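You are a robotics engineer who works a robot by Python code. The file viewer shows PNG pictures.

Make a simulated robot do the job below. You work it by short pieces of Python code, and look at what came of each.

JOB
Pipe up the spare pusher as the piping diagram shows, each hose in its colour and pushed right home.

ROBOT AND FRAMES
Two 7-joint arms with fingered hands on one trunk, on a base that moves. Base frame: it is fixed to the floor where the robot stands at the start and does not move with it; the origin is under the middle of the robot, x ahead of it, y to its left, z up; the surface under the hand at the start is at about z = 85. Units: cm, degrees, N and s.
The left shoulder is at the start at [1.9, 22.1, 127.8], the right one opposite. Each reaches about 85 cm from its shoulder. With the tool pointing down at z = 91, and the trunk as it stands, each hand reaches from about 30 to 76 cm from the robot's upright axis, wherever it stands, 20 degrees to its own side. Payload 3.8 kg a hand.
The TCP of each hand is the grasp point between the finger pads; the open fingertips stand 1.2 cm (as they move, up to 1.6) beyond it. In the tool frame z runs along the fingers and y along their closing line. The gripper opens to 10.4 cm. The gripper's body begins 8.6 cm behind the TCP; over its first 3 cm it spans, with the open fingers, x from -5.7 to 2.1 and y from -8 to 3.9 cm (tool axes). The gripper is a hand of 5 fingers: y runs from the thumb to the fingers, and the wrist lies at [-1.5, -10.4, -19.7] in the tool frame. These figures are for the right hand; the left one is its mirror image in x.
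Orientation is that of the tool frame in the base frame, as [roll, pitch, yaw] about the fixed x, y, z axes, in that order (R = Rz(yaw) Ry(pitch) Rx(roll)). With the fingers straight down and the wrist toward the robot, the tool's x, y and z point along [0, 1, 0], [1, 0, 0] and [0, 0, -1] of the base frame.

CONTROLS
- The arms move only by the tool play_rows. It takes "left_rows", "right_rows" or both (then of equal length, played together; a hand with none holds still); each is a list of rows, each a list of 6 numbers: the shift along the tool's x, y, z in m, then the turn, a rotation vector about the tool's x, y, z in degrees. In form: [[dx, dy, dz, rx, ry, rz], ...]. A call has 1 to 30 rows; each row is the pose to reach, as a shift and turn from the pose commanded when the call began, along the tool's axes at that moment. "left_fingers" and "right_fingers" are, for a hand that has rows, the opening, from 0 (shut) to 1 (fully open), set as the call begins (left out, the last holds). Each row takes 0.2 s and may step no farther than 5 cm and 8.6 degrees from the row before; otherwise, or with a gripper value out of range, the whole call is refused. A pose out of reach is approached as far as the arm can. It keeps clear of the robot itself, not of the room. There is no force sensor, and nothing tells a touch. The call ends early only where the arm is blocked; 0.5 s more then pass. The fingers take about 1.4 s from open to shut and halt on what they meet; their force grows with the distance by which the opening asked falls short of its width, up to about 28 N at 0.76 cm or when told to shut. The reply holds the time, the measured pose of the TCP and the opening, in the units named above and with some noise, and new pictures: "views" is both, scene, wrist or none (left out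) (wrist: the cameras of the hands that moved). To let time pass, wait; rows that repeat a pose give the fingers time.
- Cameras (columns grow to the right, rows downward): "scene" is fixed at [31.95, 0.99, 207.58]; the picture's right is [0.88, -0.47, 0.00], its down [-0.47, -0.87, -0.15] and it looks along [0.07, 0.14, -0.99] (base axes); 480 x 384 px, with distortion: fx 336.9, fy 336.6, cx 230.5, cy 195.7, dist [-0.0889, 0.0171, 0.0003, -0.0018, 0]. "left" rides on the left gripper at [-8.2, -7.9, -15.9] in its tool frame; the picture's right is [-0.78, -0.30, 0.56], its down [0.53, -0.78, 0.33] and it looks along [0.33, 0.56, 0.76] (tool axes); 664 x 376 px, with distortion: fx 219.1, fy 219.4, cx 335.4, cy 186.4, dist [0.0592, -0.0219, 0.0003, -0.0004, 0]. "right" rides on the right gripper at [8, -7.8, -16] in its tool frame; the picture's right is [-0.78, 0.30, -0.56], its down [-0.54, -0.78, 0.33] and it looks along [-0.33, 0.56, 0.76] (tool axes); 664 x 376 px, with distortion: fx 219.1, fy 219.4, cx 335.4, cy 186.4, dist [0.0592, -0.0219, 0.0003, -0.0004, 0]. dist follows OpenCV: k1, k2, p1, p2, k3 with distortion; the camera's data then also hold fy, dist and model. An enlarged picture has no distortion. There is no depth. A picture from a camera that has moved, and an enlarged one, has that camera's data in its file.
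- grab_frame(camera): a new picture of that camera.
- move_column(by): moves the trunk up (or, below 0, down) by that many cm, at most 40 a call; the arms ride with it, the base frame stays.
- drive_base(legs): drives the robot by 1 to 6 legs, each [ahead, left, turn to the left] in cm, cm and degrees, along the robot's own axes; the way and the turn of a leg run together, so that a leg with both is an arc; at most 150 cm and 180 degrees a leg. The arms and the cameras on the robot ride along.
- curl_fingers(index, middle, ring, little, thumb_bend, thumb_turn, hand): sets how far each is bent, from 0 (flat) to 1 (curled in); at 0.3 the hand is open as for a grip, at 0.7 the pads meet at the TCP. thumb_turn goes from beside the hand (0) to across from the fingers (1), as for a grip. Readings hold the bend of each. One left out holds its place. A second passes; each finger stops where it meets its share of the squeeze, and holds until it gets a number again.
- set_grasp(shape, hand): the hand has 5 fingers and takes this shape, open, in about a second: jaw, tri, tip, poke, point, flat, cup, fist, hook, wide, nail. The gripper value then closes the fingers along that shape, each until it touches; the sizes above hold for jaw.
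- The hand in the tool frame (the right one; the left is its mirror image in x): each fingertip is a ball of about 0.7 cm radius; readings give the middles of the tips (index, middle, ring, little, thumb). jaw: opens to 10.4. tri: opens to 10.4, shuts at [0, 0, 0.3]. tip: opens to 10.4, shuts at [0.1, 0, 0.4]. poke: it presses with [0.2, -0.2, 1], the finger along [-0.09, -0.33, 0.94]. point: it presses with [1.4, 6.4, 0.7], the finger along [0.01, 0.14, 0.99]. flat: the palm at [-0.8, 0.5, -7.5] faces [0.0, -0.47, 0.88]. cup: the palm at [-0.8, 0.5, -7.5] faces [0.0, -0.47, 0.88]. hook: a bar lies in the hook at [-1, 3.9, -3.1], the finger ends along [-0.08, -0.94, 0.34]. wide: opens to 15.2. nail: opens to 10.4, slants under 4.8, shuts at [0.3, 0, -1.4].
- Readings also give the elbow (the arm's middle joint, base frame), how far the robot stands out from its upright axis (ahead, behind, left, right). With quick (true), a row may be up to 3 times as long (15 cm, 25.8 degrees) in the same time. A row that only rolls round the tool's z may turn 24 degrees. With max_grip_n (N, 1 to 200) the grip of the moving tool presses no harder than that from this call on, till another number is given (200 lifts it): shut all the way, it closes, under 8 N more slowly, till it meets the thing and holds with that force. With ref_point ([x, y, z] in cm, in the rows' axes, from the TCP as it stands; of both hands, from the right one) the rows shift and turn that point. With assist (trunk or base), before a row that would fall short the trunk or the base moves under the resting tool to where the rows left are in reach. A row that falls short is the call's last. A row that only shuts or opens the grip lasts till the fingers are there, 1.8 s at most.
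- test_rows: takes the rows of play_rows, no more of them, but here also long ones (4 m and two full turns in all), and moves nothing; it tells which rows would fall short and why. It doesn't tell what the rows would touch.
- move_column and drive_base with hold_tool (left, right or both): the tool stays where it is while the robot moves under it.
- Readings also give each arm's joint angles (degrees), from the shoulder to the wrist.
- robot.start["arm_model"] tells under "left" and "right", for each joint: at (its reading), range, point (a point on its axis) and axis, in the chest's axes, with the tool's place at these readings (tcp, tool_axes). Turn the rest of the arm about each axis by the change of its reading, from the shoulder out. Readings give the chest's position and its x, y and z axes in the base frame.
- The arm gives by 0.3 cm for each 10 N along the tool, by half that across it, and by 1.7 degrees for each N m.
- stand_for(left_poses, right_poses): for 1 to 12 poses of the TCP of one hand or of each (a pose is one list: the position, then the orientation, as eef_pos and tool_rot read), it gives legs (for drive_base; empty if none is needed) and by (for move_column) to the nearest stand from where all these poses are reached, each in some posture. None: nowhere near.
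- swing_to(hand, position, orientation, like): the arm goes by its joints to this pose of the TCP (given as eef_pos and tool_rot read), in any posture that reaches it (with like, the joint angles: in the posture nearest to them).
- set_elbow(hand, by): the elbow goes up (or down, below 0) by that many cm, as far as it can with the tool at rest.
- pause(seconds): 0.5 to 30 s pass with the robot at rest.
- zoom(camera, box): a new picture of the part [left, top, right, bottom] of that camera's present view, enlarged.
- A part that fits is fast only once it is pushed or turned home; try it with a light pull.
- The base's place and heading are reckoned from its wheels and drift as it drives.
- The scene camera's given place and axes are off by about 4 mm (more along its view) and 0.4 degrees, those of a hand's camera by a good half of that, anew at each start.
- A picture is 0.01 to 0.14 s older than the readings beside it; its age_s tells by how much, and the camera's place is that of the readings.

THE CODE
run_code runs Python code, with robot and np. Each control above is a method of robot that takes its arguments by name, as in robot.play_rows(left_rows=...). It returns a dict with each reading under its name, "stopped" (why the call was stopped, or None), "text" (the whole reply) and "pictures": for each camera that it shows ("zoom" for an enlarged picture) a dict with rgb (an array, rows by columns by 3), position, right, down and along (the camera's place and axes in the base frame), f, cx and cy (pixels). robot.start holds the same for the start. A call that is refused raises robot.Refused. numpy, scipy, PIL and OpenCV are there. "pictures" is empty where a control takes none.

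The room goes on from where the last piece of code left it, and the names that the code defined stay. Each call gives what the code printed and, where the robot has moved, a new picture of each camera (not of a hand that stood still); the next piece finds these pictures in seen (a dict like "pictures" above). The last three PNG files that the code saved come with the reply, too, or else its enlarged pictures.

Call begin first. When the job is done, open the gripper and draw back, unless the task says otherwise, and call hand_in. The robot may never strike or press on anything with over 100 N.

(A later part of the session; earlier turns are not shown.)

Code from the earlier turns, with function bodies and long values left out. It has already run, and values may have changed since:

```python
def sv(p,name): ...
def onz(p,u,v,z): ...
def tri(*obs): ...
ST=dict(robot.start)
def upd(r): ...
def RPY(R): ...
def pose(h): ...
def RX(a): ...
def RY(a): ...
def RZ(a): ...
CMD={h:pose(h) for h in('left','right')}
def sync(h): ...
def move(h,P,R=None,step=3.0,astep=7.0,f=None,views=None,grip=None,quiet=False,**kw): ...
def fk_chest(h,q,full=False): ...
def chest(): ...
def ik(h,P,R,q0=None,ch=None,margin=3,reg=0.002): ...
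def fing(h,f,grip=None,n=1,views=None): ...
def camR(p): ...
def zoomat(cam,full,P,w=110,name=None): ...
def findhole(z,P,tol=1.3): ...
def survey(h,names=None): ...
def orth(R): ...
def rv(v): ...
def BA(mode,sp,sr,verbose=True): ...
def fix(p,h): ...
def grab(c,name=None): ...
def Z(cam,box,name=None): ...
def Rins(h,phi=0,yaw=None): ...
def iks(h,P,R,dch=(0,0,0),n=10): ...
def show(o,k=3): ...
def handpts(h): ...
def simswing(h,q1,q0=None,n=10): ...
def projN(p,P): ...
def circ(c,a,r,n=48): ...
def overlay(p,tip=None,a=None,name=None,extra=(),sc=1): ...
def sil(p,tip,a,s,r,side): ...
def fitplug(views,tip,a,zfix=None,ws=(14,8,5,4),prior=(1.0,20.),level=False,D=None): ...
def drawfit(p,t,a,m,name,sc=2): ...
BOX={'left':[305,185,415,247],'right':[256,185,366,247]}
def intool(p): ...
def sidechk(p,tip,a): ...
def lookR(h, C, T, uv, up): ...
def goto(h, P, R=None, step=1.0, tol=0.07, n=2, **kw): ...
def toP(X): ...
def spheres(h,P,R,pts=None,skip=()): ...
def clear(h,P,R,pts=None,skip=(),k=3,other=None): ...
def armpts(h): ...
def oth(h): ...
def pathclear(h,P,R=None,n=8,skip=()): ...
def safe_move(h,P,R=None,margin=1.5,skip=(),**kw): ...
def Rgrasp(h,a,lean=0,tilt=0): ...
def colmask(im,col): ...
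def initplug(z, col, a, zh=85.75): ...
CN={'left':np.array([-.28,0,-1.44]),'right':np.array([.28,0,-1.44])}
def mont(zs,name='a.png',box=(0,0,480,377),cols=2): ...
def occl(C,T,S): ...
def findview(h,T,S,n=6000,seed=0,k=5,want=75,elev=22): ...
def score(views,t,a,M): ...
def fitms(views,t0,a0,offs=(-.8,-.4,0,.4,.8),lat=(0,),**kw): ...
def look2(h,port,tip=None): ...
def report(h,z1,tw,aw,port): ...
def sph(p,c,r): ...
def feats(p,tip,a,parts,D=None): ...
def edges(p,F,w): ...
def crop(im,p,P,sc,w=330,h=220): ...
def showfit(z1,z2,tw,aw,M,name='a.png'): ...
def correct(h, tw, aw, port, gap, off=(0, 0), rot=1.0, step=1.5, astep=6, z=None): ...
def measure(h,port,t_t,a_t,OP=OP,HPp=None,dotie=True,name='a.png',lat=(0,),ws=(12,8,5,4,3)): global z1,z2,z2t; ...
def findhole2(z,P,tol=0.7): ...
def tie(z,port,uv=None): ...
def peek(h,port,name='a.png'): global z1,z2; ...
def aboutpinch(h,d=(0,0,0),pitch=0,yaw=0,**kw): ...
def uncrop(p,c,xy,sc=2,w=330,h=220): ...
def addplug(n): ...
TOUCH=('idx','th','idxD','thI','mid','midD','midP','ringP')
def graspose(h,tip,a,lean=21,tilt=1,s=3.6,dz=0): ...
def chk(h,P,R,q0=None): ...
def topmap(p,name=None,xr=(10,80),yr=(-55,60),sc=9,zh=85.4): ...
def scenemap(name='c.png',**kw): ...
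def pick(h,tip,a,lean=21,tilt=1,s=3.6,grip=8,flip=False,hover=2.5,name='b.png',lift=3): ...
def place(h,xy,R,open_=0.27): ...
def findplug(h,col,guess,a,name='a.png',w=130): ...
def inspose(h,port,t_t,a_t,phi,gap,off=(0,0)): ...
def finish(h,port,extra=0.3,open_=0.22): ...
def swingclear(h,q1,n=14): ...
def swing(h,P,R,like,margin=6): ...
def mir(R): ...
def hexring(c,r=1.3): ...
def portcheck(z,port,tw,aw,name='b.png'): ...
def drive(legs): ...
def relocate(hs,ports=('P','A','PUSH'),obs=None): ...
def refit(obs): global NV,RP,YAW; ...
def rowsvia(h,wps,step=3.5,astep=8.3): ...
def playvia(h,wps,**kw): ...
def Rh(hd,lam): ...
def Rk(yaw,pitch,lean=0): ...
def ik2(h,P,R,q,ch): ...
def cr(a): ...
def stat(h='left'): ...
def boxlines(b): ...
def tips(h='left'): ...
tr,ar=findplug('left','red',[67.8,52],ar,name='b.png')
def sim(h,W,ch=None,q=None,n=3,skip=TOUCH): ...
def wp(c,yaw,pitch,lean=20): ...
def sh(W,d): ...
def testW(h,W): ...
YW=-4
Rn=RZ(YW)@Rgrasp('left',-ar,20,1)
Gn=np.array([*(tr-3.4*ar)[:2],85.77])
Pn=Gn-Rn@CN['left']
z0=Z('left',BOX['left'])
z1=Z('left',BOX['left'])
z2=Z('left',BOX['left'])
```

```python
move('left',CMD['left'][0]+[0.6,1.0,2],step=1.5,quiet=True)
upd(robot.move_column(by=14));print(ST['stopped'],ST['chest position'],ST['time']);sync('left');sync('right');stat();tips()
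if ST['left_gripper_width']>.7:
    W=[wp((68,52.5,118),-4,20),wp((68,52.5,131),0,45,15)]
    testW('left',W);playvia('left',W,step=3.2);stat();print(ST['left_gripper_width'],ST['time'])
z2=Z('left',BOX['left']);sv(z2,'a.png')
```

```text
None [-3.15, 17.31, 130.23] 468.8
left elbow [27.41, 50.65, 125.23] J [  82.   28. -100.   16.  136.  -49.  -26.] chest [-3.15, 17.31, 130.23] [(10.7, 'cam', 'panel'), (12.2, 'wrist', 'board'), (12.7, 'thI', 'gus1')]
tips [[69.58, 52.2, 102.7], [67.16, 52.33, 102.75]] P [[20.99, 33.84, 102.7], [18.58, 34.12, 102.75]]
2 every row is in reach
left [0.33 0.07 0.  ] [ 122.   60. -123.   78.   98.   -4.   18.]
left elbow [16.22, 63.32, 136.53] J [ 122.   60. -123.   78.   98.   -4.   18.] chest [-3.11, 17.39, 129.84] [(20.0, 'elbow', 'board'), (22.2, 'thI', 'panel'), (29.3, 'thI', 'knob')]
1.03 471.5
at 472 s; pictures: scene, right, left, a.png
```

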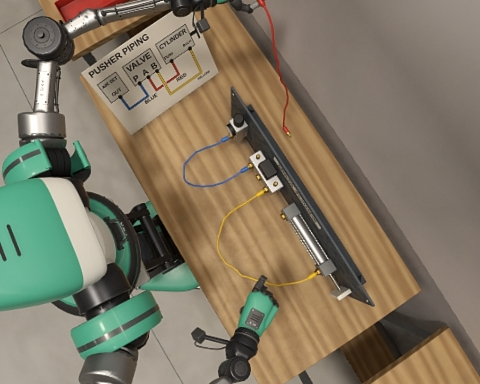

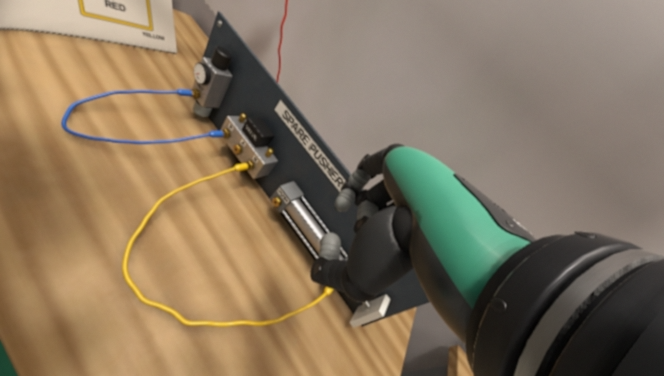

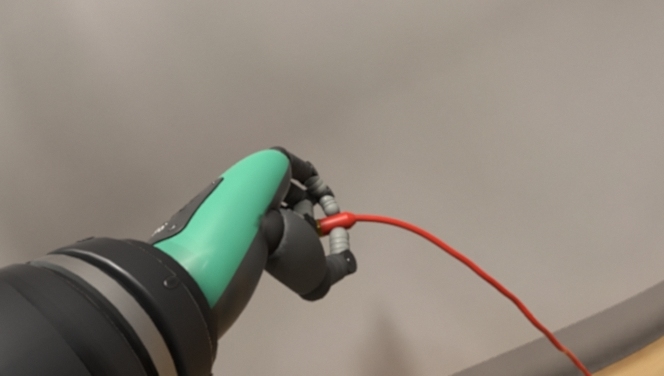

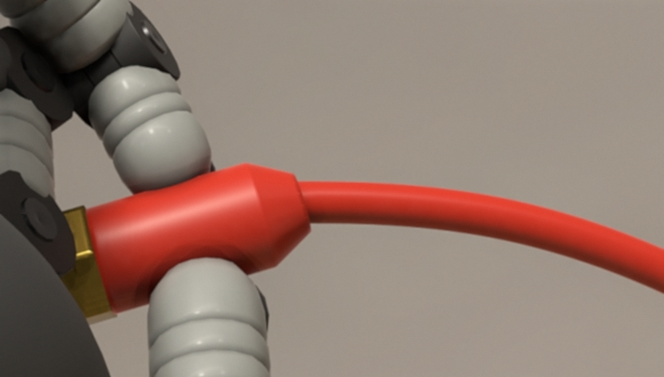

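```python
def wpr(c,yaw,pitch,roll,lean=10):
    R=RZ(yaw)@RX(roll)@Rk(0,pitch,lean);return (np.array(c,float)-R@CN['left'],R)
W=[wpr((68,54,143),0,65,10),wpr((67,57,155),0,78,30),wpr((66,58,163),0,85,35)]
testW('left',W);sim('left',[CMD['left']]+W)
rows=rowsvia('left',W,step=3.2)
t=robot.test_rows(left_rows=rows)['text']
if t.startswith('every'):
    playvia('left',W,step=3.2);stat();print(ST['left_gripper_width'],ST['time'])
fs=grab('scene');fr=grab('right');fl=grab('left')
z2=Z('left',BOX['left']);sv(z2,'a.png')
```

```text
3 every row is in reach
[ 68.  52. 131.] [ 122.   61. -124.   79.   86.   -4.   30.] 0.0 elb [ 16.  64. 137.] (20.0, 'elbow', 'board')
[ 68.  54. 143.] [105.  64. -88.  78.  45.  -6.  41.] 0.01 elb [ 16.  64. 133.] (16.5, 'elbow', 'board')
[ 67.  57. 155.] [ 136.   53. -127.   57.   32.   21.   57.] 0.0 elb [ 16.  61. 142.] (20.9, 'elbow', 'board')
[ 66.  58. 163.] [ 135.   40. -129.   31.   29.   39.   65.] 0.01 elb [ 19.  57. 145.] (27.2, 'elbow', 'board')
left [ 0.38 -0.07  0.23] [ 132.   40. -125.   28.   25.   40.   67.]
left elbow [20.03, 55.98, 144.6] J [ 132.   40. -125.   28.   25.   40.   67.] chest [-3.18, 17.3, 130.21] [(30.0, 'elbow', 'board'), (45.4, 'elbow', 'panel'), (48.0, 'elbow', 'knob')]
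0.87 475.0
at 475 s; pictures: scene, left, a.png
```

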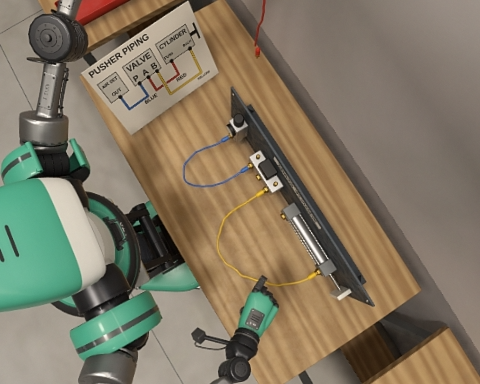

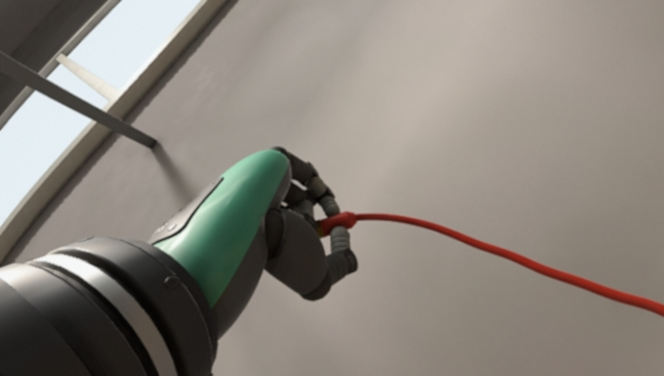

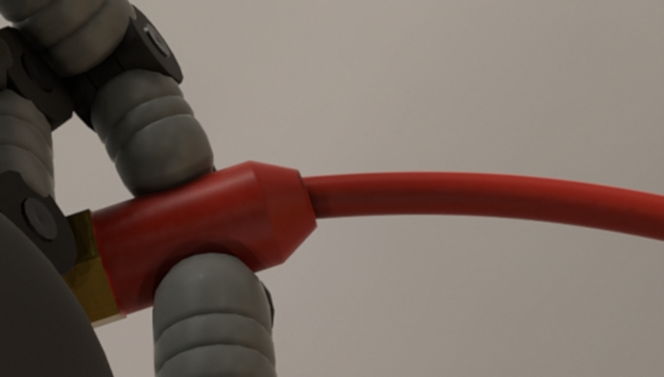

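```python
print([onz(fs,257,57,z).round(1) for z in(105,109,113)])
W=[wpr((58,60,166),0,85,35),wpr((50,56,167),0,85,35),wpr((46,48,167),0,85,35)]
rows=rowsvia('left',W,step=2.8)
t=robot.test_rows(left_rows=rows)['text'];print(t[:200])
if t.startswith('every'):
    playvia('left',W,step=2.8);stat();print(ST['left_gripper_width'],ST['time'])
z2=Z('left',BOX['left']);sv(z2,'a.png')
```

```text
[array([ 69.5,  52.3, 105. ]), array([ 68. ,  50.3, 109. ]), array([ 66.6,  48.3, 113. ])]
every row is in reach
left fingertips at the last pose, as now bent (base frame): [[46.3, 47.3, 167.8], [42.0, 49.5, 168.3], [41.6, 50.9, 169.2], [41.3, 52.0, 169.9], [46.0, 48.7, 165.9]]
left [ 0.16 -0.07  0.18] [ 171.   71. -125.   96.  -64.   18.  147.]
left elbow [4.54, 66.48, 141.42] J [ 171.   71. -125.   96.  -64.   18.  147.] chest [-3.16, 17.44, 130.1] [(25.9, 'elbow', 'board'), (50.2, 'elbow', 'table'), (54.2, 'cam', 'panel')]
0.87 482.5
at 483 s; pictures: scene, left, a.png
```

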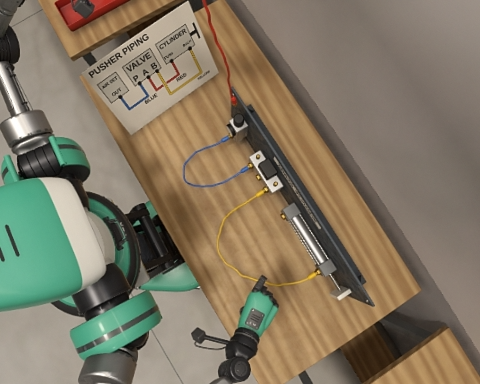

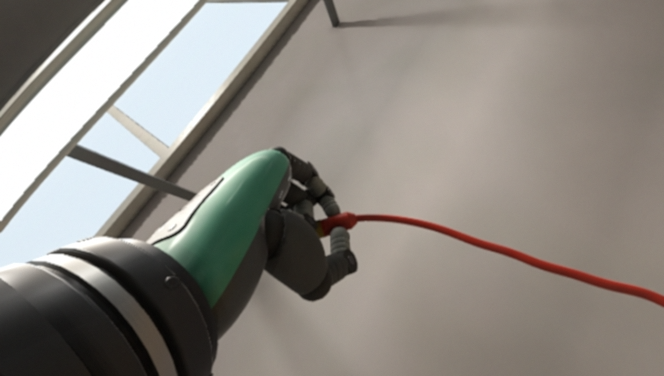

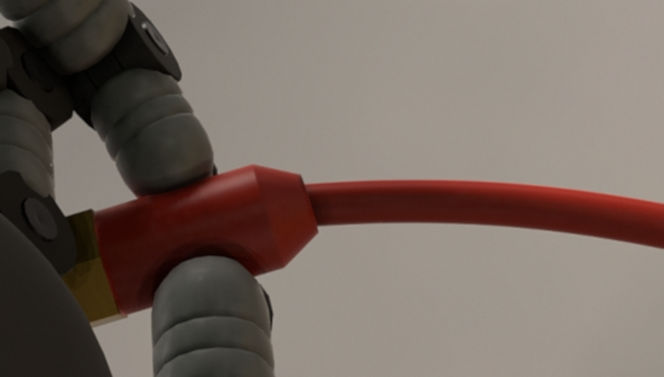

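```python
b=ST['robot x, y, heading'];print(b,[onz(seen['scene'],234,103,z).round(1) for z in(109,113,117)])
Wc=[wpr((20,-2,160),0,78,28),wpr((20,-18,148),-3,72,20),wpr((20.5,-18,140),-3,68,15),wpr((21,-7,126),-3,50,5),wp((21.5,6,111),-3,28,15),wp((22,18,97),0,8,20),wp((22,26,87),0,0,20)]
for bx,by in((-27,-14),(-32,-18),(-32,-10)):
    print(bx,by,end=' ');testW('left',sh(Wc,(b[0]-bx,b[1]-by,0)))
```

```text
[-0.93, 17.26, -0.1] [array([ 53.9,  39.8, 109. ]), array([ 53. ,  38.2, 113. ]), array([ 52.1,  36.6, 117. ])]
-27 -14 7 left hand would fall short: row 2, 3, 4, 5 (row 2: joint 5, 7 at its end (1 is at the shoulder); short by 16.3 cm and 8.0 degrees; another posture of the arm reaches the last pose; with assist the robot looks for a place from which the rows are in reach)
-32 -18 7 left hand would fall short: row 2, 3, 4, 5 (row 2: joint 5, 7 at its end (1 is at the shoulder); short by 12.1 cm and 6.0 degrees; another posture of the arm reaches the last pose; with assist the robot looks for a place from which the rows are in reach)
-32 -10 7 left hand would fall short: row 2, 3, 4, 5 (row 2: joint 5, 7 at its end (1 is at the shoulder); short by 19.3 cm and 10.0 degrees; another posture of the arm reaches the last pose; with assist the robot looks for a place from which the rows are in reach)
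at 487 s; pictures: scene
```

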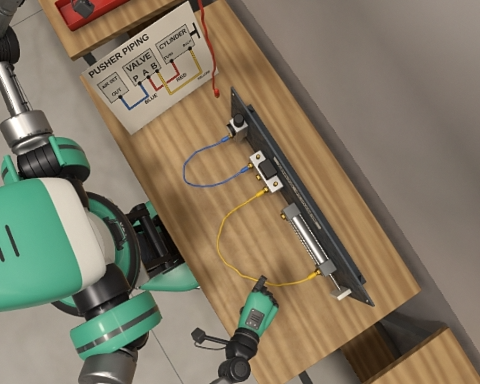

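```python
r=drive([[-26,0,0],[0,-31,0]]);print(r.get('stopped'),ST['time'],ST['left_gripper_width'])
P_,R_=wpr((20,8,160),-5,76,28)
q,e,pts=ik('left',P_,R_,[120,75,-90,100,110,-25,-20]);print(q.round(),e,pts[3])
q0=np.array(ST['left_joint angles']);c,Rc=chest()
for t in np.linspace(0,1,7):
    p,R=fk_chest('left',q0+(q-q0)*t);print((Rc@(p+R@CN['left'])+c).round(),(Rc@R)[:,0].round(2))
z2=Z('left',BOX['left']);sv(z2,'a.png')
```

```text
[-26.27, -12.7, -0.5] [-28.55, -13.21, 129.96] [48.1, 36.0, 55.7, 48.6]
None 495.1 0.89
[127.  75. -78. 116.  62. -33.  22.] 0.0023139971861495215 [-15.97  36.17 136.62]
[ 21.  17. 167.] [0.18 0.81 0.56]
[ 19.  12. 169.] [0.22 0.8  0.56]
[ 18.  10. 171.] [0.2  0.84 0.51]
[ 18.  10. 171.] [0.17 0.89 0.42]
[ 19.  10. 169.] [0.15 0.92 0.36]
[ 20.  10. 166.] [0.16 0.92 0.36]
[ 20.   8. 160.] [0.25 0.87 0.43]
at 495 s; pictures: scene, right, left, a.png
```

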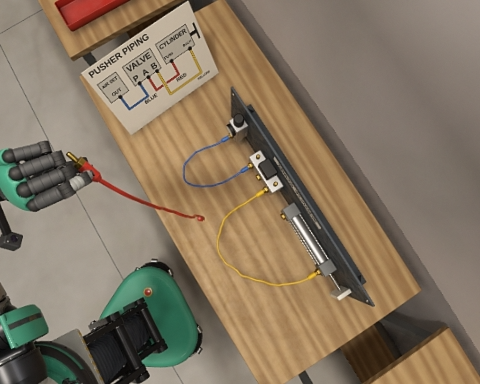

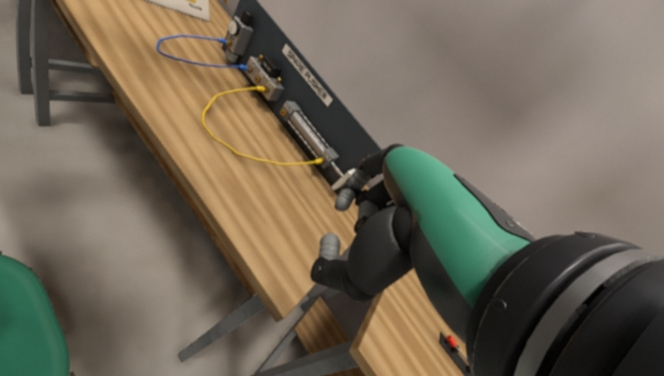

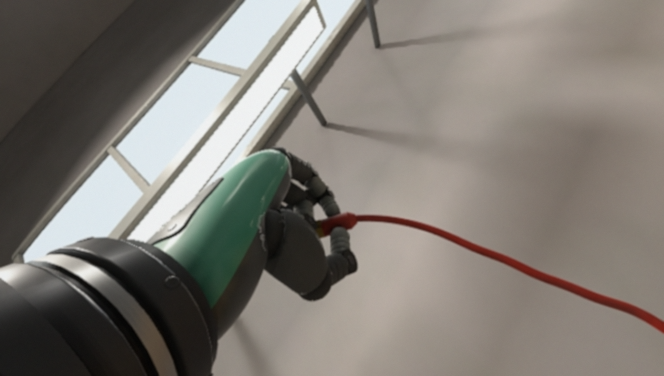

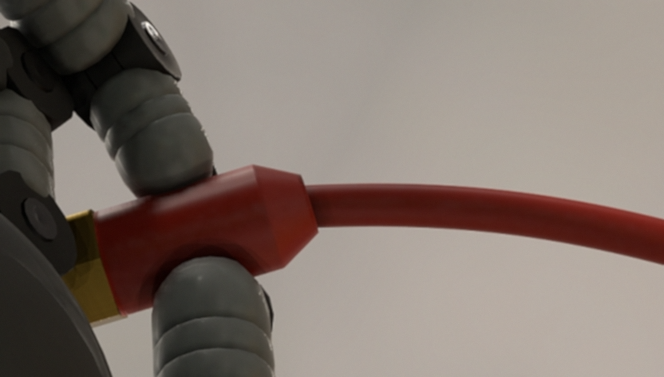

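```python
upd(robot.swing_to(hand='left',position=list(map(float,P_)),orientation=list(map(float,RPY(R_))),like=list(map(float,q))));CMD['left']=(P_,R_)
print(ST['stopped'],ST['left_joint angles'],pose('left')[0]-P_,ST['left_gripper_width'],ST['time'])
Wc=[wpr((20.5,-4,155),-5,74,25),wpr((21,-16,146),-5,70,20),wpr((21,-16,140),-5,68,15),wpr((21,-6,126),-3,50,5),wp((21.5,7,111),-3,28,15),wp((22,19,97),0,8,20),wp((22,27,87),0,0,20)]
t=robot.test_rows(left_rows=rowsvia('left',Wc,step=60,astep=60))['text'];print(t[:400])
if t.startswith('every'):
    playvia('left',Wc[:2],step=2.4);print(ST['left_gripper_width'],ST['time'])
z2=Z('left',BOX['left']);sv(z2,'a.png')
```

```text
Traceback (most recent call last):
  File "code139", line 1, in <module>
    upd(robot.swing_to(hand='left',position=list(map(float,P_)),orientation=list(map(float,RPY(R_))),like=list(map(float,q))));CMD['left']=(P_,R_)
        ~~~~~~~~~~~~~~^^^^^^^^^^^^^^^^^^^^^^^^^^^^^^^^^^^^^^^^^^^^^^^^^^^^^^^^^^^^^^^^^^^^^^^^^^^^^^^^^^^^^^^^^^^^^^^^^^^^^^^
Refused: it found no way there; nothing moved
at 499 s; pictures: scene
```

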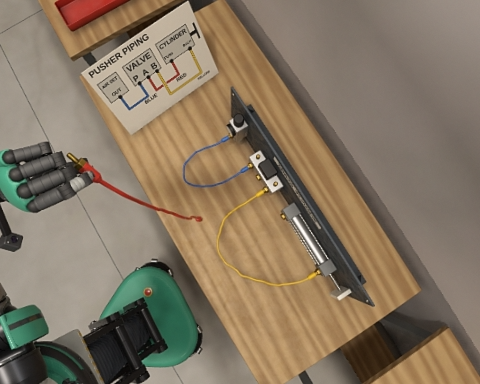

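```python
cands={}
for yw in(-20,-35,-50):
  for p0 in(85,100):
    Wc=[wpr((22,14,165),yw*.7,p0,35),wpr((23,0,156),yw,p0,35),wpr((23,-16,146),yw,p0-10,35),wpr((23,-16,140),yw,p0-15,30),wpr((22.5,-6,126),yw*.7,55,15),wp((22,7,111),yw*.4,28,15),wp((22,19,97),0,8,20),wp((22,27,87),0,0,20)]
    cands[(yw,p0)]=(Wc,rowsvia('left',Wc,step=60,astep=60))
for k,(Wc,rows) in cands.items():
    print(k,robot.test_rows(left_rows=rows)['text'].split('\n')[0][:200])
```

```text
(-20, 85) every row is in reach
(-20, 100) every row is in reach
(-35, 85) every row is in reach
(-35, 100) every row is in reach
(-50, 85) every row is in reach
(-50, 100) every row is in reach
at 504 s; pictures: scene
```

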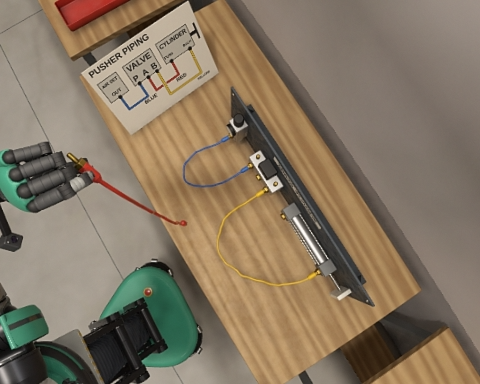

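```python
Wc=cands[(-20,85)][0]
playvia('left',Wc[:3],step=2.2,astep=6);print(ST['left_gripper_width'],ST['time'],ST['left_elbow'])
fs=grab('scene');fr=grab('right');z2=Z('left',BOX['left']);sv(z2,'a.png');sv(fr,'b.png')
```

```text
left [0.05 0.33 0.04] [ 147.   40. -123.  120.   -6.  -34.  102.]
0.88 512.2 [-9.78, 25.79, 148.92]
at 513 s; pictures: scene, left, a.png, b.png
```

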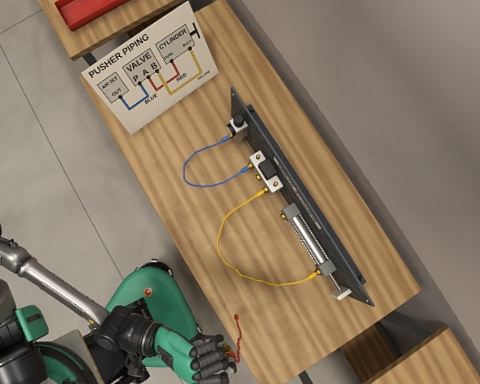

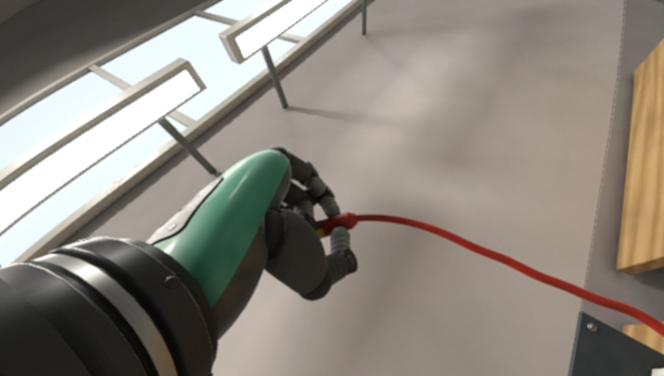

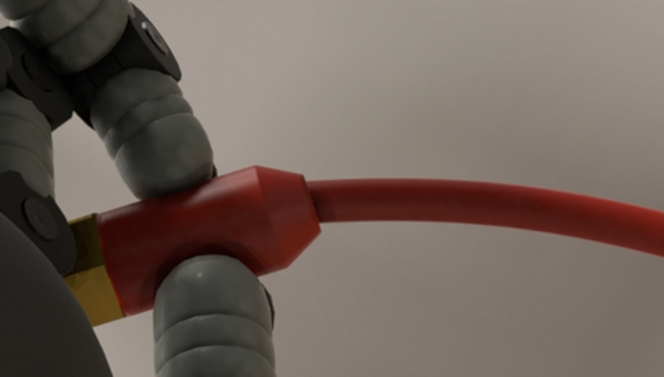

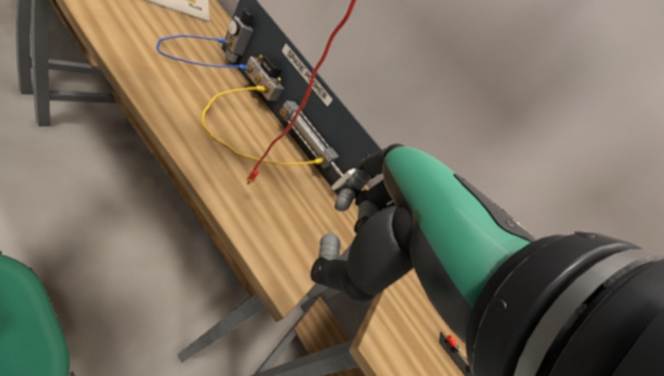

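```python
X,e=tri((fs,236,316),(fr,248,184));print(X,e)
Wd=[wpr((23,-21,144),-20,75,35),wpr((23,-20,139),-20,70,30),wpr((22.5,-7,130),-14,55,15),wp((22,8,117),-8,30,12),wp((21.5,21,101),-2,10,18),wp((21.3,28,90),0,0,20)]
rows=rowsvia('left',Wd,step=3.4,astep=7.5);print(len(rows))
t=robot.test_rows(left_rows=rowsvia('left',Wd,step=60,astep=60))['text'];print(t[:200])
if t.startswith('every') and abs(X[0]-23)<4.5:
    playvia('left',Wd[:2],step=1.8);f1=grab('right')
    playvia('left',Wd[2:],step=3.2);print(ST['left_gripper_width'],ST['time'],ST['left_elbow'])
    fr=grab('right');z2=Z('left',BOX['left']);sv(z2,'a.png');mont([f1,fr],'b.png',box=(0,0,480,376))
```

```text
[ 23.52 -21.09  90.02] [1.18 1.18]
26
every row is in reach
left fingertips at the last pose, as now bent (base frame): [[22.4, 28.1, 89.9], [21.0, 30.8, 93.7], [20.9, 32.5, 93.8], [20.8, 33.8, 93.9], [19.9, 28.1, 90.0]]
left [-0.24  0.07  0.06] [ 140.   31. -122.  122.   -4.  -48.  105.]
left [ 0.    0.36 -0.  ] [  80.   77. -117.   84.  136.  -16.  -25.]
0.79 523.6 [-14.91, 36.77, 126.67]
at 524 s; pictures: scene, left, a.png, b.png
```

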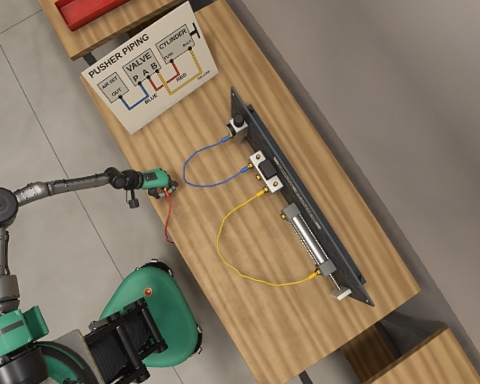

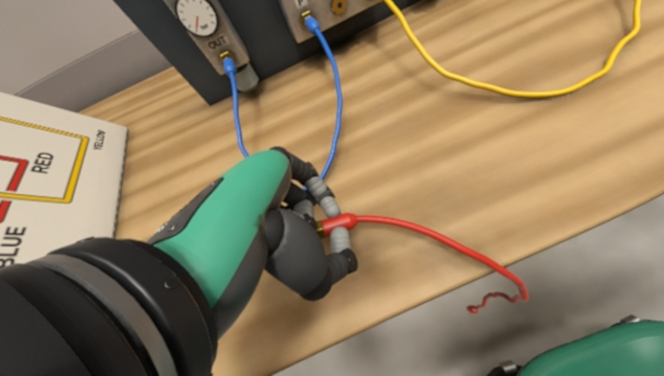

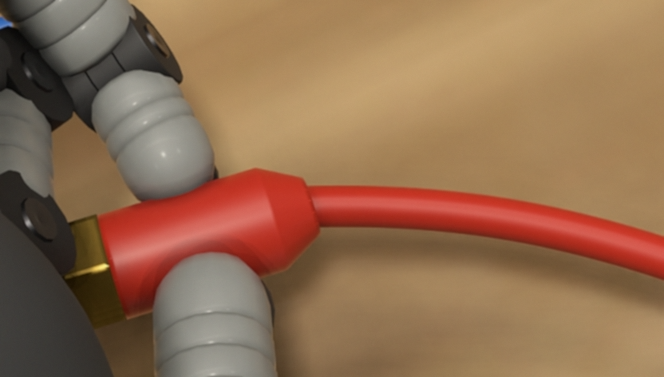

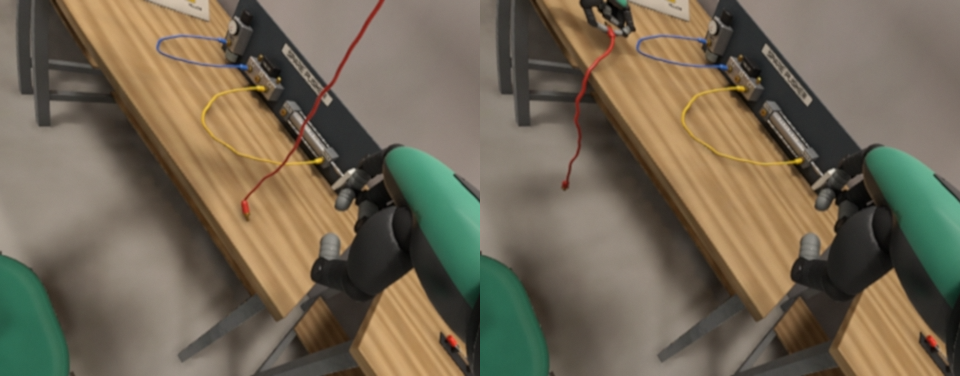

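```python
print(ST['left_fingertips'])
Wu=[wp((20,23,101),-2,10,18),wp((18,13,117),-8,30,12),wpr((17.5,7,131),-14,55,15),wpr((17.5,4,151),-20,75,35)]
Wo=[wpr((33,-23,148),-18,75,35)]
Wd=[wpr((32,-13,140),-12,70,28),wpr((30,1,131),-6,55,15),wp((27,14,117),0,30,12),wp((24,24,101),5,10,18),wp((22.5,29,90),7,0,20)]
t=robot.test_rows(left_rows=rowsvia('left',Wu+Wo+Wd,step=60,astep=60))['text'];print(t[:300])
if t.startswith('every'):
    playvia('left',Wu,step=3.2);f0=grab('right')
    playvia('left',Wo,step=2.25);f1=grab('right');print(ST['left_gripper_width'],ST['time'])
    m=colmask(f1['rgb'],'red');print('red px',m.sum())
    playvia('left',Wd,step=3.2);print(ST['left_gripper_width'],ST['time'],ST['left_fingertips'])
    fr=grab('right');z2=Z('left',BOX['left']);sv(z2,'a.png');mont([f0,f1,fr],'b.png',box=(0,0,480,376),cols=3)
```

```text
[[-0.28, 0.92, -1.34], [0.91, -0.31, -6.0], [2.49, -0.42, -6.57], [3.72, -0.49, -7.15], [-0.23, -1.29, -1.49]]
left hand would fall short: row 3 (row 3: joint 4 at its end (1 is at the shoulder); short by 4.0 cm and 8.0 degrees; another posture of the arm reaches the last pose; with assist the robot looks for a place from which the rows are in reach)
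left fingertips at the last pose, as now bent (base frame)
at 526 s; pictures: scene
```

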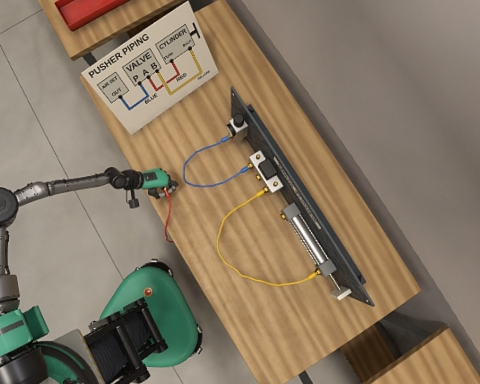

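```python
Wu=[wp((20.5,23,101),-2,10,18),wp((21,13,117),-8,26,12),wpr((23,7,131),-14,48,15),wpr((22,4,152),-20,72,35)]
t=robot.test_rows(left_rows=rowsvia('left',Wu+Wo+Wd,step=60,astep=60))['text'];print(t[:300])
if t.startswith('every'):
    playvia('left',Wu,step=3.2);f0=grab('right')
    playvia('left',Wo,step=2.1);f1=grab('right');print(ST['left_gripper_width'],ST['time'])
    playvia('left',Wd,step=3.2);print(ST['left_gripper_width'],ST['time'],ST['left_fingertips'])
    fr=grab('right');z2=Z('left',BOX['left']);sv(z2,'a.png');mont([f0,f1,fr],'b.png',box=(0,0,480,376),cols=3)
```

```text
every row is in reach
left fingertips at the last pose, as now bent (base frame): [[23.6, 29.2, 89.9], [21.9, 31.7, 93.7], [21.6, 33.4, 93.8], [21.3, 34.7, 93.9], [21.1, 29.0, 90.0]]
left [-0.18  0.34  0.12] [130.  77. -94. 118.  83. -16.  -3.]
left [0.02 0.17 0.12] [103.  25. -79.  91.  12. -30.  48.]
0.72 536.1
left [0.38 0.08 0.08] [ 56.  76. -88.  83. 106. -17.   4.]
0.72 542.5 [[-0.33, 0.92, -1.42], [0.91, -0.31, -6.0], [2.49, -0.42, -6.57], [3.72, -0.49, -7.15], [-0.33, -1.28, -1.4]]
at 543 s; pictures: scene, left, a.png, b.png
```

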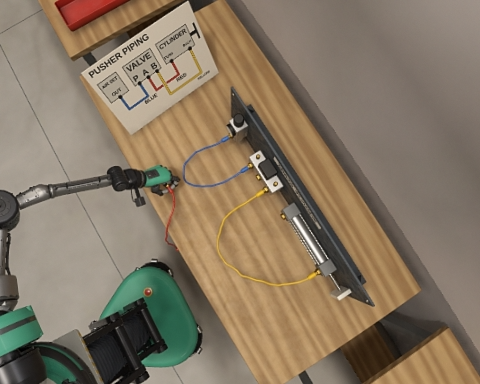

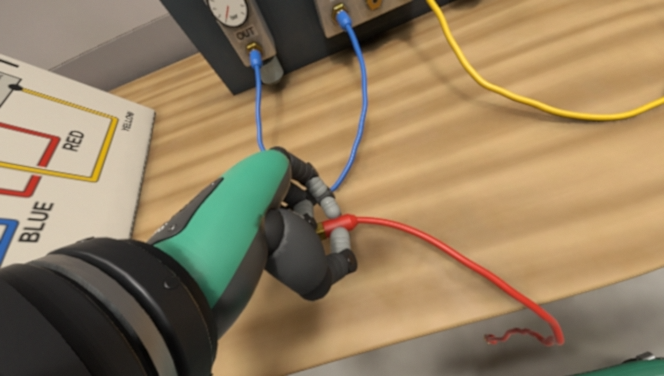

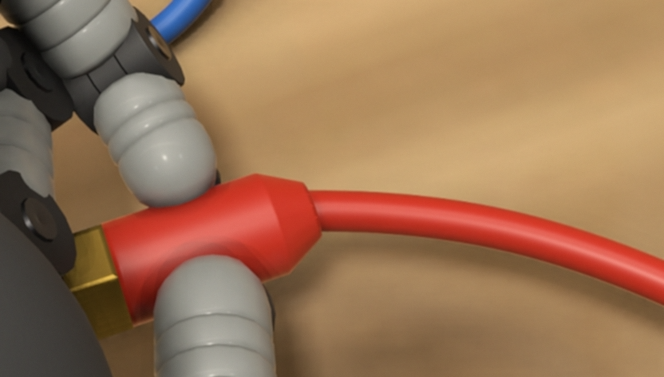

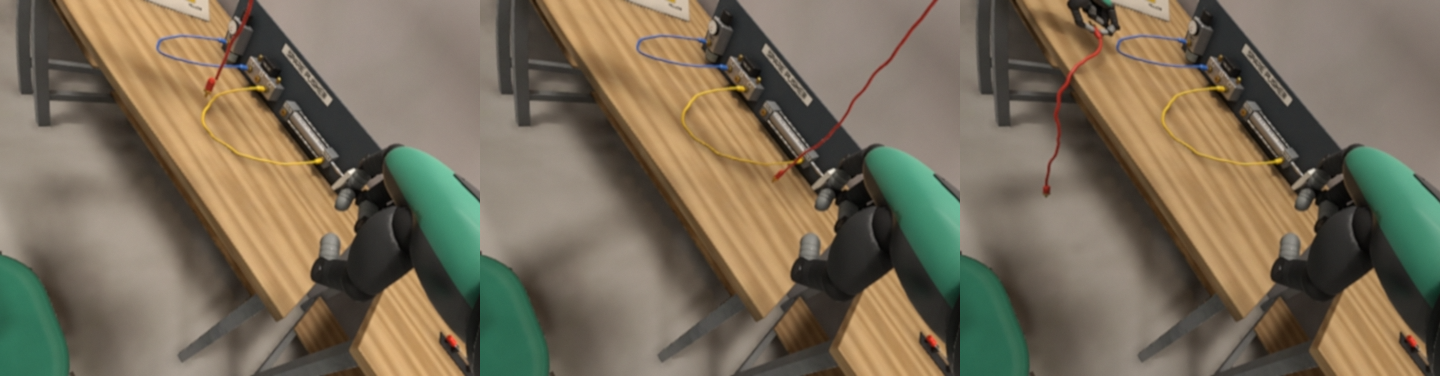

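```python
P_,R_=wp((22.5,29,85.8),7,0,20)
move('left',P_,R_,step=1.4);tips();z0=Z('left',BOX['left'])
move('left',P_+[0,0,-.5],R_,step=.25);tips();print(ST['left_gripper_width'],ST['time'])
z2=Z('left',BOX['left']);mont([z0,z2],'a.png',box=(0,0,664,377))
```

```text
left at [22.66 28.88 84.79] err [0.13 0.11 0.44] rot err [ 0.15 -0.36  0.24] w 0.82 J [ 53.  72. -89.  77. 117. -13.  -7.]
tips [[23.64, 29.19, 86.19], [21.27, 28.85, 86.28]] P [[-26.28, 13.7, 86.19], [-28.66, 13.51, 86.28]]
left at [22.63 28.99 84.68] err [0.1  0.22 0.83] rot err [ 0.16 -0.45  0.27] w 0.9 J [ 52.  72. -88.  77. 118. -13.  -8.]
tips [[23.55, 29.24, 86.26], [21.26, 28.95, 86.18]] P [[-26.36, 13.75, 86.26], [-28.67, 13.61, 86.18]]
0.9 548.9
at 549 s; pictures: scene, left, a.png
```

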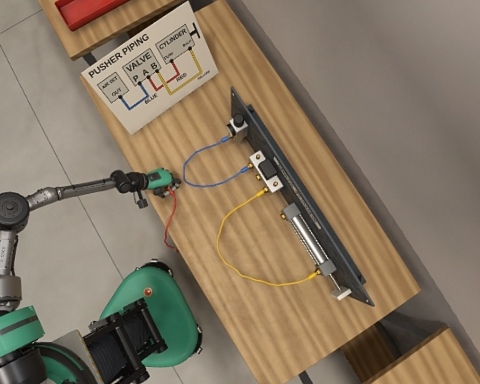

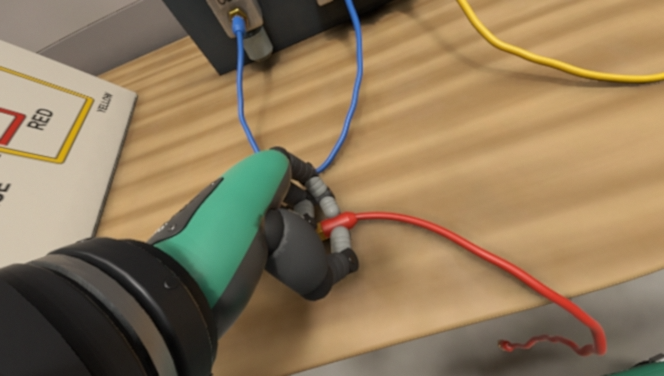

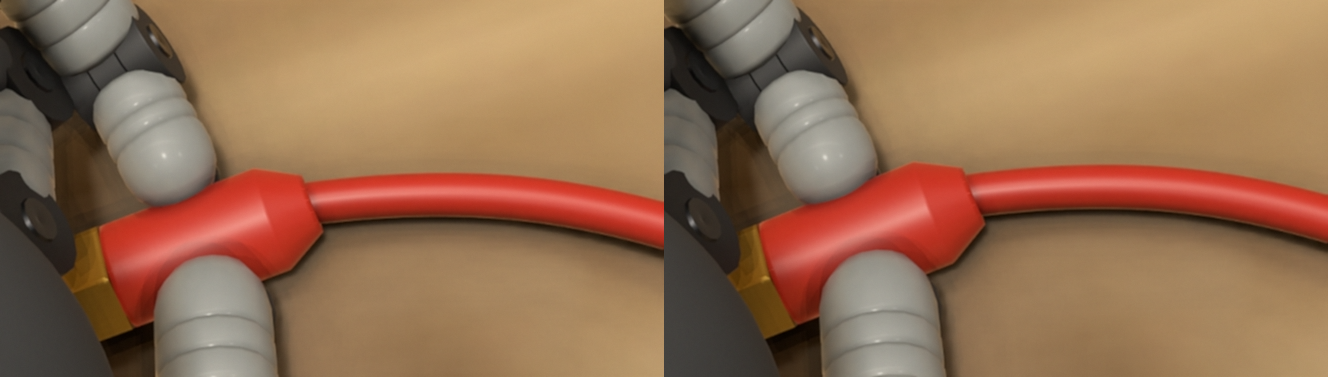

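```python
for i in range(3):
    upd(robot.pause(seconds=4));tips();print(ST['left_gripper_width'],pose('left')[0]-CMD['left'][0],ST['time'])
z2=Z('left',BOX['left']);sv(z2,'a.png')
fr=grab('right');z=Z('right',[20,0,340,240]);sv(z,'b.png')
```

```text
tips [[23.63, 29.23, 86.14], [21.29, 29.11, 86.14]] P [[-26.29, 13.73, 86.14], [-28.64, 13.76, 86.14]]
0.87 [0.12 0.17 0.79] 556.5
tips [[23.64, 29.23, 86.14], [21.3, 29.11, 86.14]] P [[-26.28, 13.73, 86.14], [-28.63, 13.76, 86.14]]
0.9 [0.13 0.17 0.79] 560.5
tips [[23.64, 29.23, 86.14], [21.3, 29.11, 86.14]] P [[-26.28, 13.73, 86.14], [-28.63, 13.76, 86.14]]
0.9 [0.13 0.17 0.79] 564.5
at 564 s; pictures: scene, a.png, b.png
```

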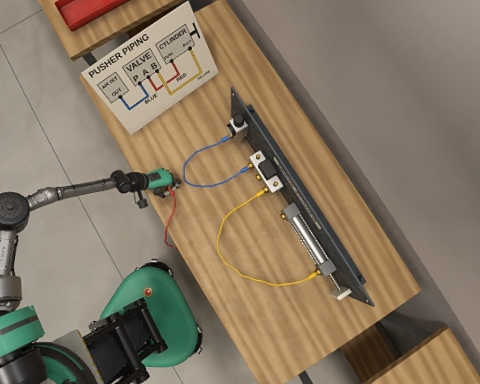

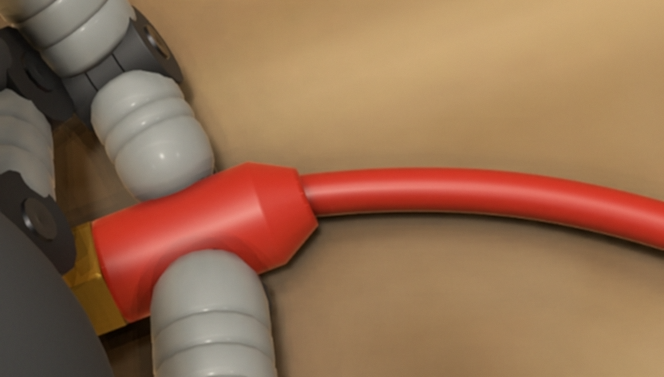

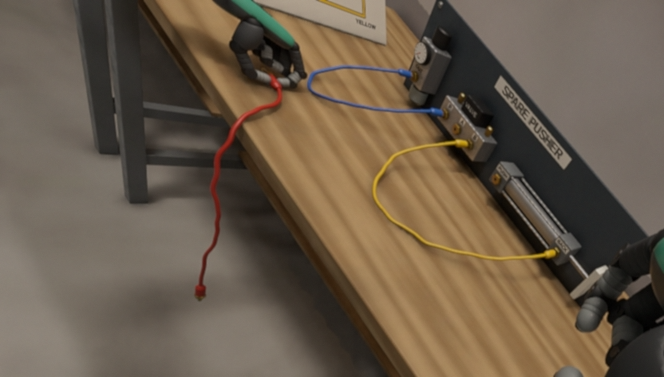

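```python
fl=grab('left');zl=Z('left',[470,300,630,376]);sv(zl,'a.png')
zr=Z('right',[85,160,165,205]);sv(zr,'b.png')
X,e=tri((fl,502,345),(z,200,292));print(X,e)
print('edge crossing',onz(fl,522,277,85.3),onz(z,240,122,85.3))
print('table edge',onz(fl,400,312,85),onz(fl,640,247,85))
print(ST['chest position'],ST['trunk travel left (down, up)'],pose('right'),ST['right_joint angles'],ST['stands out'])
```

```text
[ 9.34 11.46 49.41] [0.13 0.13]
edge crossing [16.03 18.36 85.3 ] [14.36 16.93 85.3 ]
table edge [15.57 26.09 85.  ] [16.19 11.48 85.  ]
[-28.68, -13.15, 130.12] [-37.1, 8.5] (array([  6.6 , -42.9 , 117.66]), array([[-0.57,  0.77,  0.27],
       [ 0.82,  0.54,  0.2 ],
       [ 0.01,  0.34, -0.94]])) [30.0, 142.7, -45.9, 141.1, -155.2, -22.8, -100.7] [53.8, 36.0, 54.6, 48.5]
at 564 s; pictures: a.png, b.png
```

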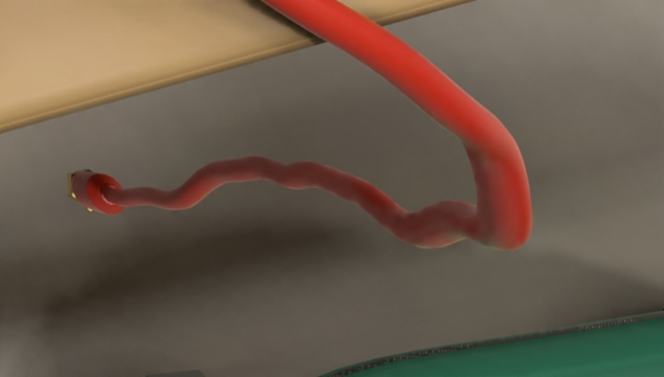

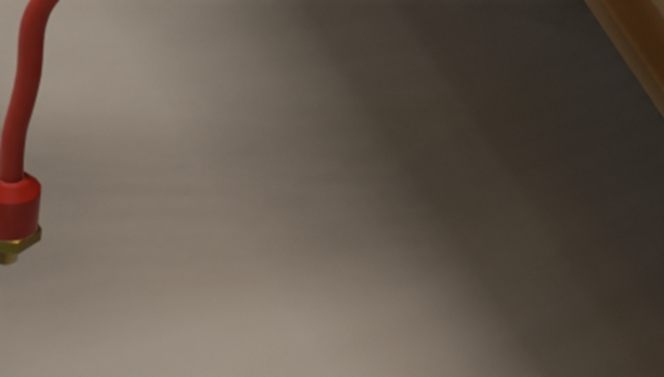

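```python
XF=X.copy()
def Rv(psi,lam): # right hand, index up, fingers along azimuth psi, pitched down by lam
    return RZ(psi)@RY(lam)@np.c_[[0,0,1.],[0,-1.,0],[1.,0,0]]
c,Rc=chest()
for dz in(-25,-32):
  for psi in(60,80):
    for lam in(15,30):
        R_=Rv(psi,lam);P_=XF-R_@CN['right']
        o=iks('right',P_,R_,dch=(2,0,dz),n=8)
        print(dz,psi,lam,[(round(m),q.round().tolist(),pts[3].round().tolist()) for m,q,pts in o[:2]])
R_=Rv(80,25);P_=XF-R_@CN['right']
print(robot.stand_for(right_poses=[list(map(float,np.r_[P_,RPY(R_)]))],left_poses=[list(map(float,np.r_[CMD['left'][0],RPY(CMD['left'][1])]))])['text'])
```

```text
-25 60 15 []
-25 60 30 []
-25 80 15 []
-25 80 30 [(4, [7.0, -19.0, -45.0, 36.0, 38.0, 18.0, 28.0], [-18.0, -24.0, 79.0]), (3, [6.0, -20.0, -43.0, 36.0, 36.0, 17.0, 29.0], [-18.0, -24.0, 79.0])]
-32 60 15 [(8, [19.0, -15.0, -93.0, 42.0, -74.0, -57.0, -159.0], [-14.0, -25.0, 72.0]), (3, [2.0, -20.0, -54.0, 42.0, 60.0, 41.0, 24.0], [-21.0, -23.0, 71.0])]
-32 60 30 [(11, [11.0, -12.0, -75.0, 56.0, 111.0, 50.0, -13.0], [-17.0, -26.0, 71.0]), (4, [-3.0, -19.0, -53.0, 56.0, 87.0, 37.0, -16.0], [-23.0, -24.0, 71.0])]
-32 80 15 [(18, [15.0, -5.0, -75.0, 53.0, -105.0, -29.0, -152.0], [-15.0, -30.0, 70.0]), (16, [36.0, -7.0, -114.0, 53.0, -65.0, -48.0, -149.0], [-7.0, -29.0, 74.0])]
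-32 80 30 [(19, [9.0, -4.0, -66.0, 65.0, -65.0, -24.0, 151.0], [-18.0, -30.0, 70.0]), (7, [-7.0, -16.0, -40.0, 65.0, 107.0, 7.0, -53.0], [-24.0, -25.0, 70.0])]
legs: [[-7.5, 22.5, 0.0]]
by: -30.0
at 564 s; pictures: scene
```

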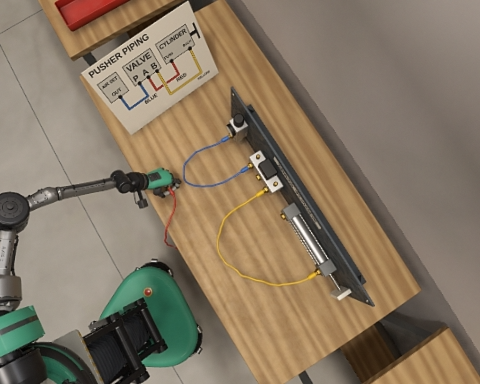

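```python
move('left',CMD['left'][0]+[0,0,.5],step=.3);PL=pose('left')[0].copy();tips()
r=upd(robot.drive_base(legs=[[-7.5,20,0]],hold_tool='left'));print(r['stopped'],ST['robot x, y, heading'],pose('left')[0]-PL,ST['left_gripper_width'],ST['left_joint angles'])
sync('right');tips()
z2=Z('left',BOX['left']);sv(z2,'a.png')
```

```text
left at [22.64 28.96 84.69] err [0.11 0.19 0.34] rot err [ 0.13 -0.27  0.  ] w 0.81 J [ 52.  72. -89.  77. 117. -13.  -8.]
tips [[23.63, 29.24, 86.19], [21.32, 29.0, 86.24]] P [[-26.29, 13.75, 86.19], [-28.61, 13.65, 86.24]]
None [-32.9, 5.79, -0.2] [ 0.   -1.01 -0.01] 0.8 [59.2, 50.9, -90.9, 80.6, 43.9, -24.4, 71.0]
tips [[23.63, 28.23, 86.18], [21.32, 27.98, 86.23]] P [[-26.35, 12.74, 86.18], [-28.67, 12.64, 86.23]]
at 570 s; pictures: scene, right, left, a.png
```

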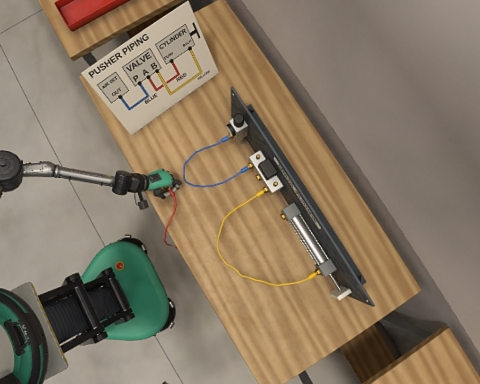

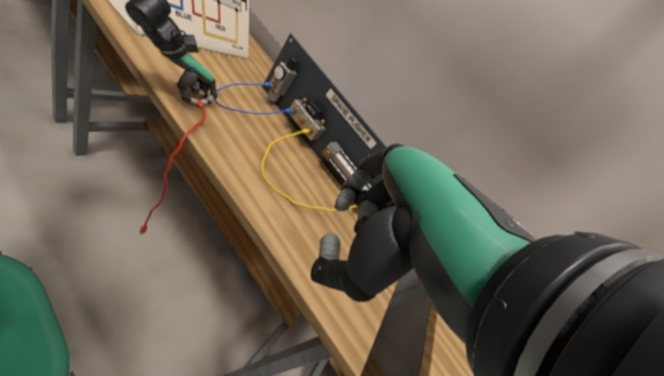

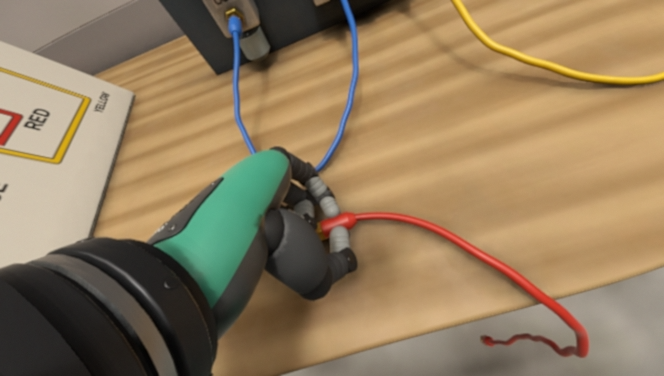

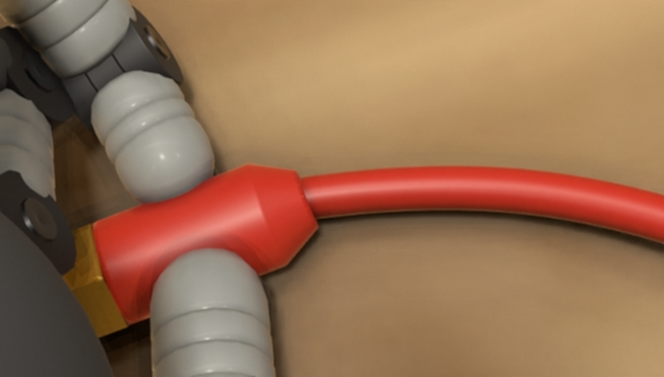

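```python
PL=pose('left')[0].copy()
for by in(-15,-15):
    r=upd(robot.move_column(by=by,hold_tool='left'));print(r['stopped'],ST['chest position'],pose('left')[0]-PL,ST['left_gripper_width'],ST['left_joint angles'],ST['left_elbow'],pose('right')[0])
    if r['stopped'] or np.linalg.norm(pose('left')[0]-PL)>1: break
sync('right');CMD['left']=(pose('left')[0]-[0,0,.3],CMD['left'][1]);tips()
z2=Z('left',BOX['left']);sv(z2,'a.png');print(ST['trunk travel left (down, up)'],ST['chest axes'])
```

```text
None [-32.07, 5.96, 114.71] [0.15 0.07 0.15] 0.8 [76.4, 67.6, -83.5, 107.8, 54.3, -43.1, 67.1] [-14.83, 53.97, 109.52] [  0.64 -23.75 100.56]
None [-25.34, 5.86, 97.93] [0.11 0.09 0.19] 0.7 [99.3, 78.9, -64.7, 125.0, 74.4, -65.8, 62.8] [-13.02, 55.96, 95.89] [  2.98 -23.85  76.74]
tips [[23.81, 28.28, 86.21], [21.3, 28.0, 86.22]] P [[-26.16, 12.78, 86.21], [-28.69, 12.65, 86.22]]
[-7.1, 38.6] [[0.9267, -0.0077, -0.3758], [0.0083, 1.0, 0.0], [0.3758, -0.0031, 0.9267]]
at 576 s; pictures: scene, right, a.png
```

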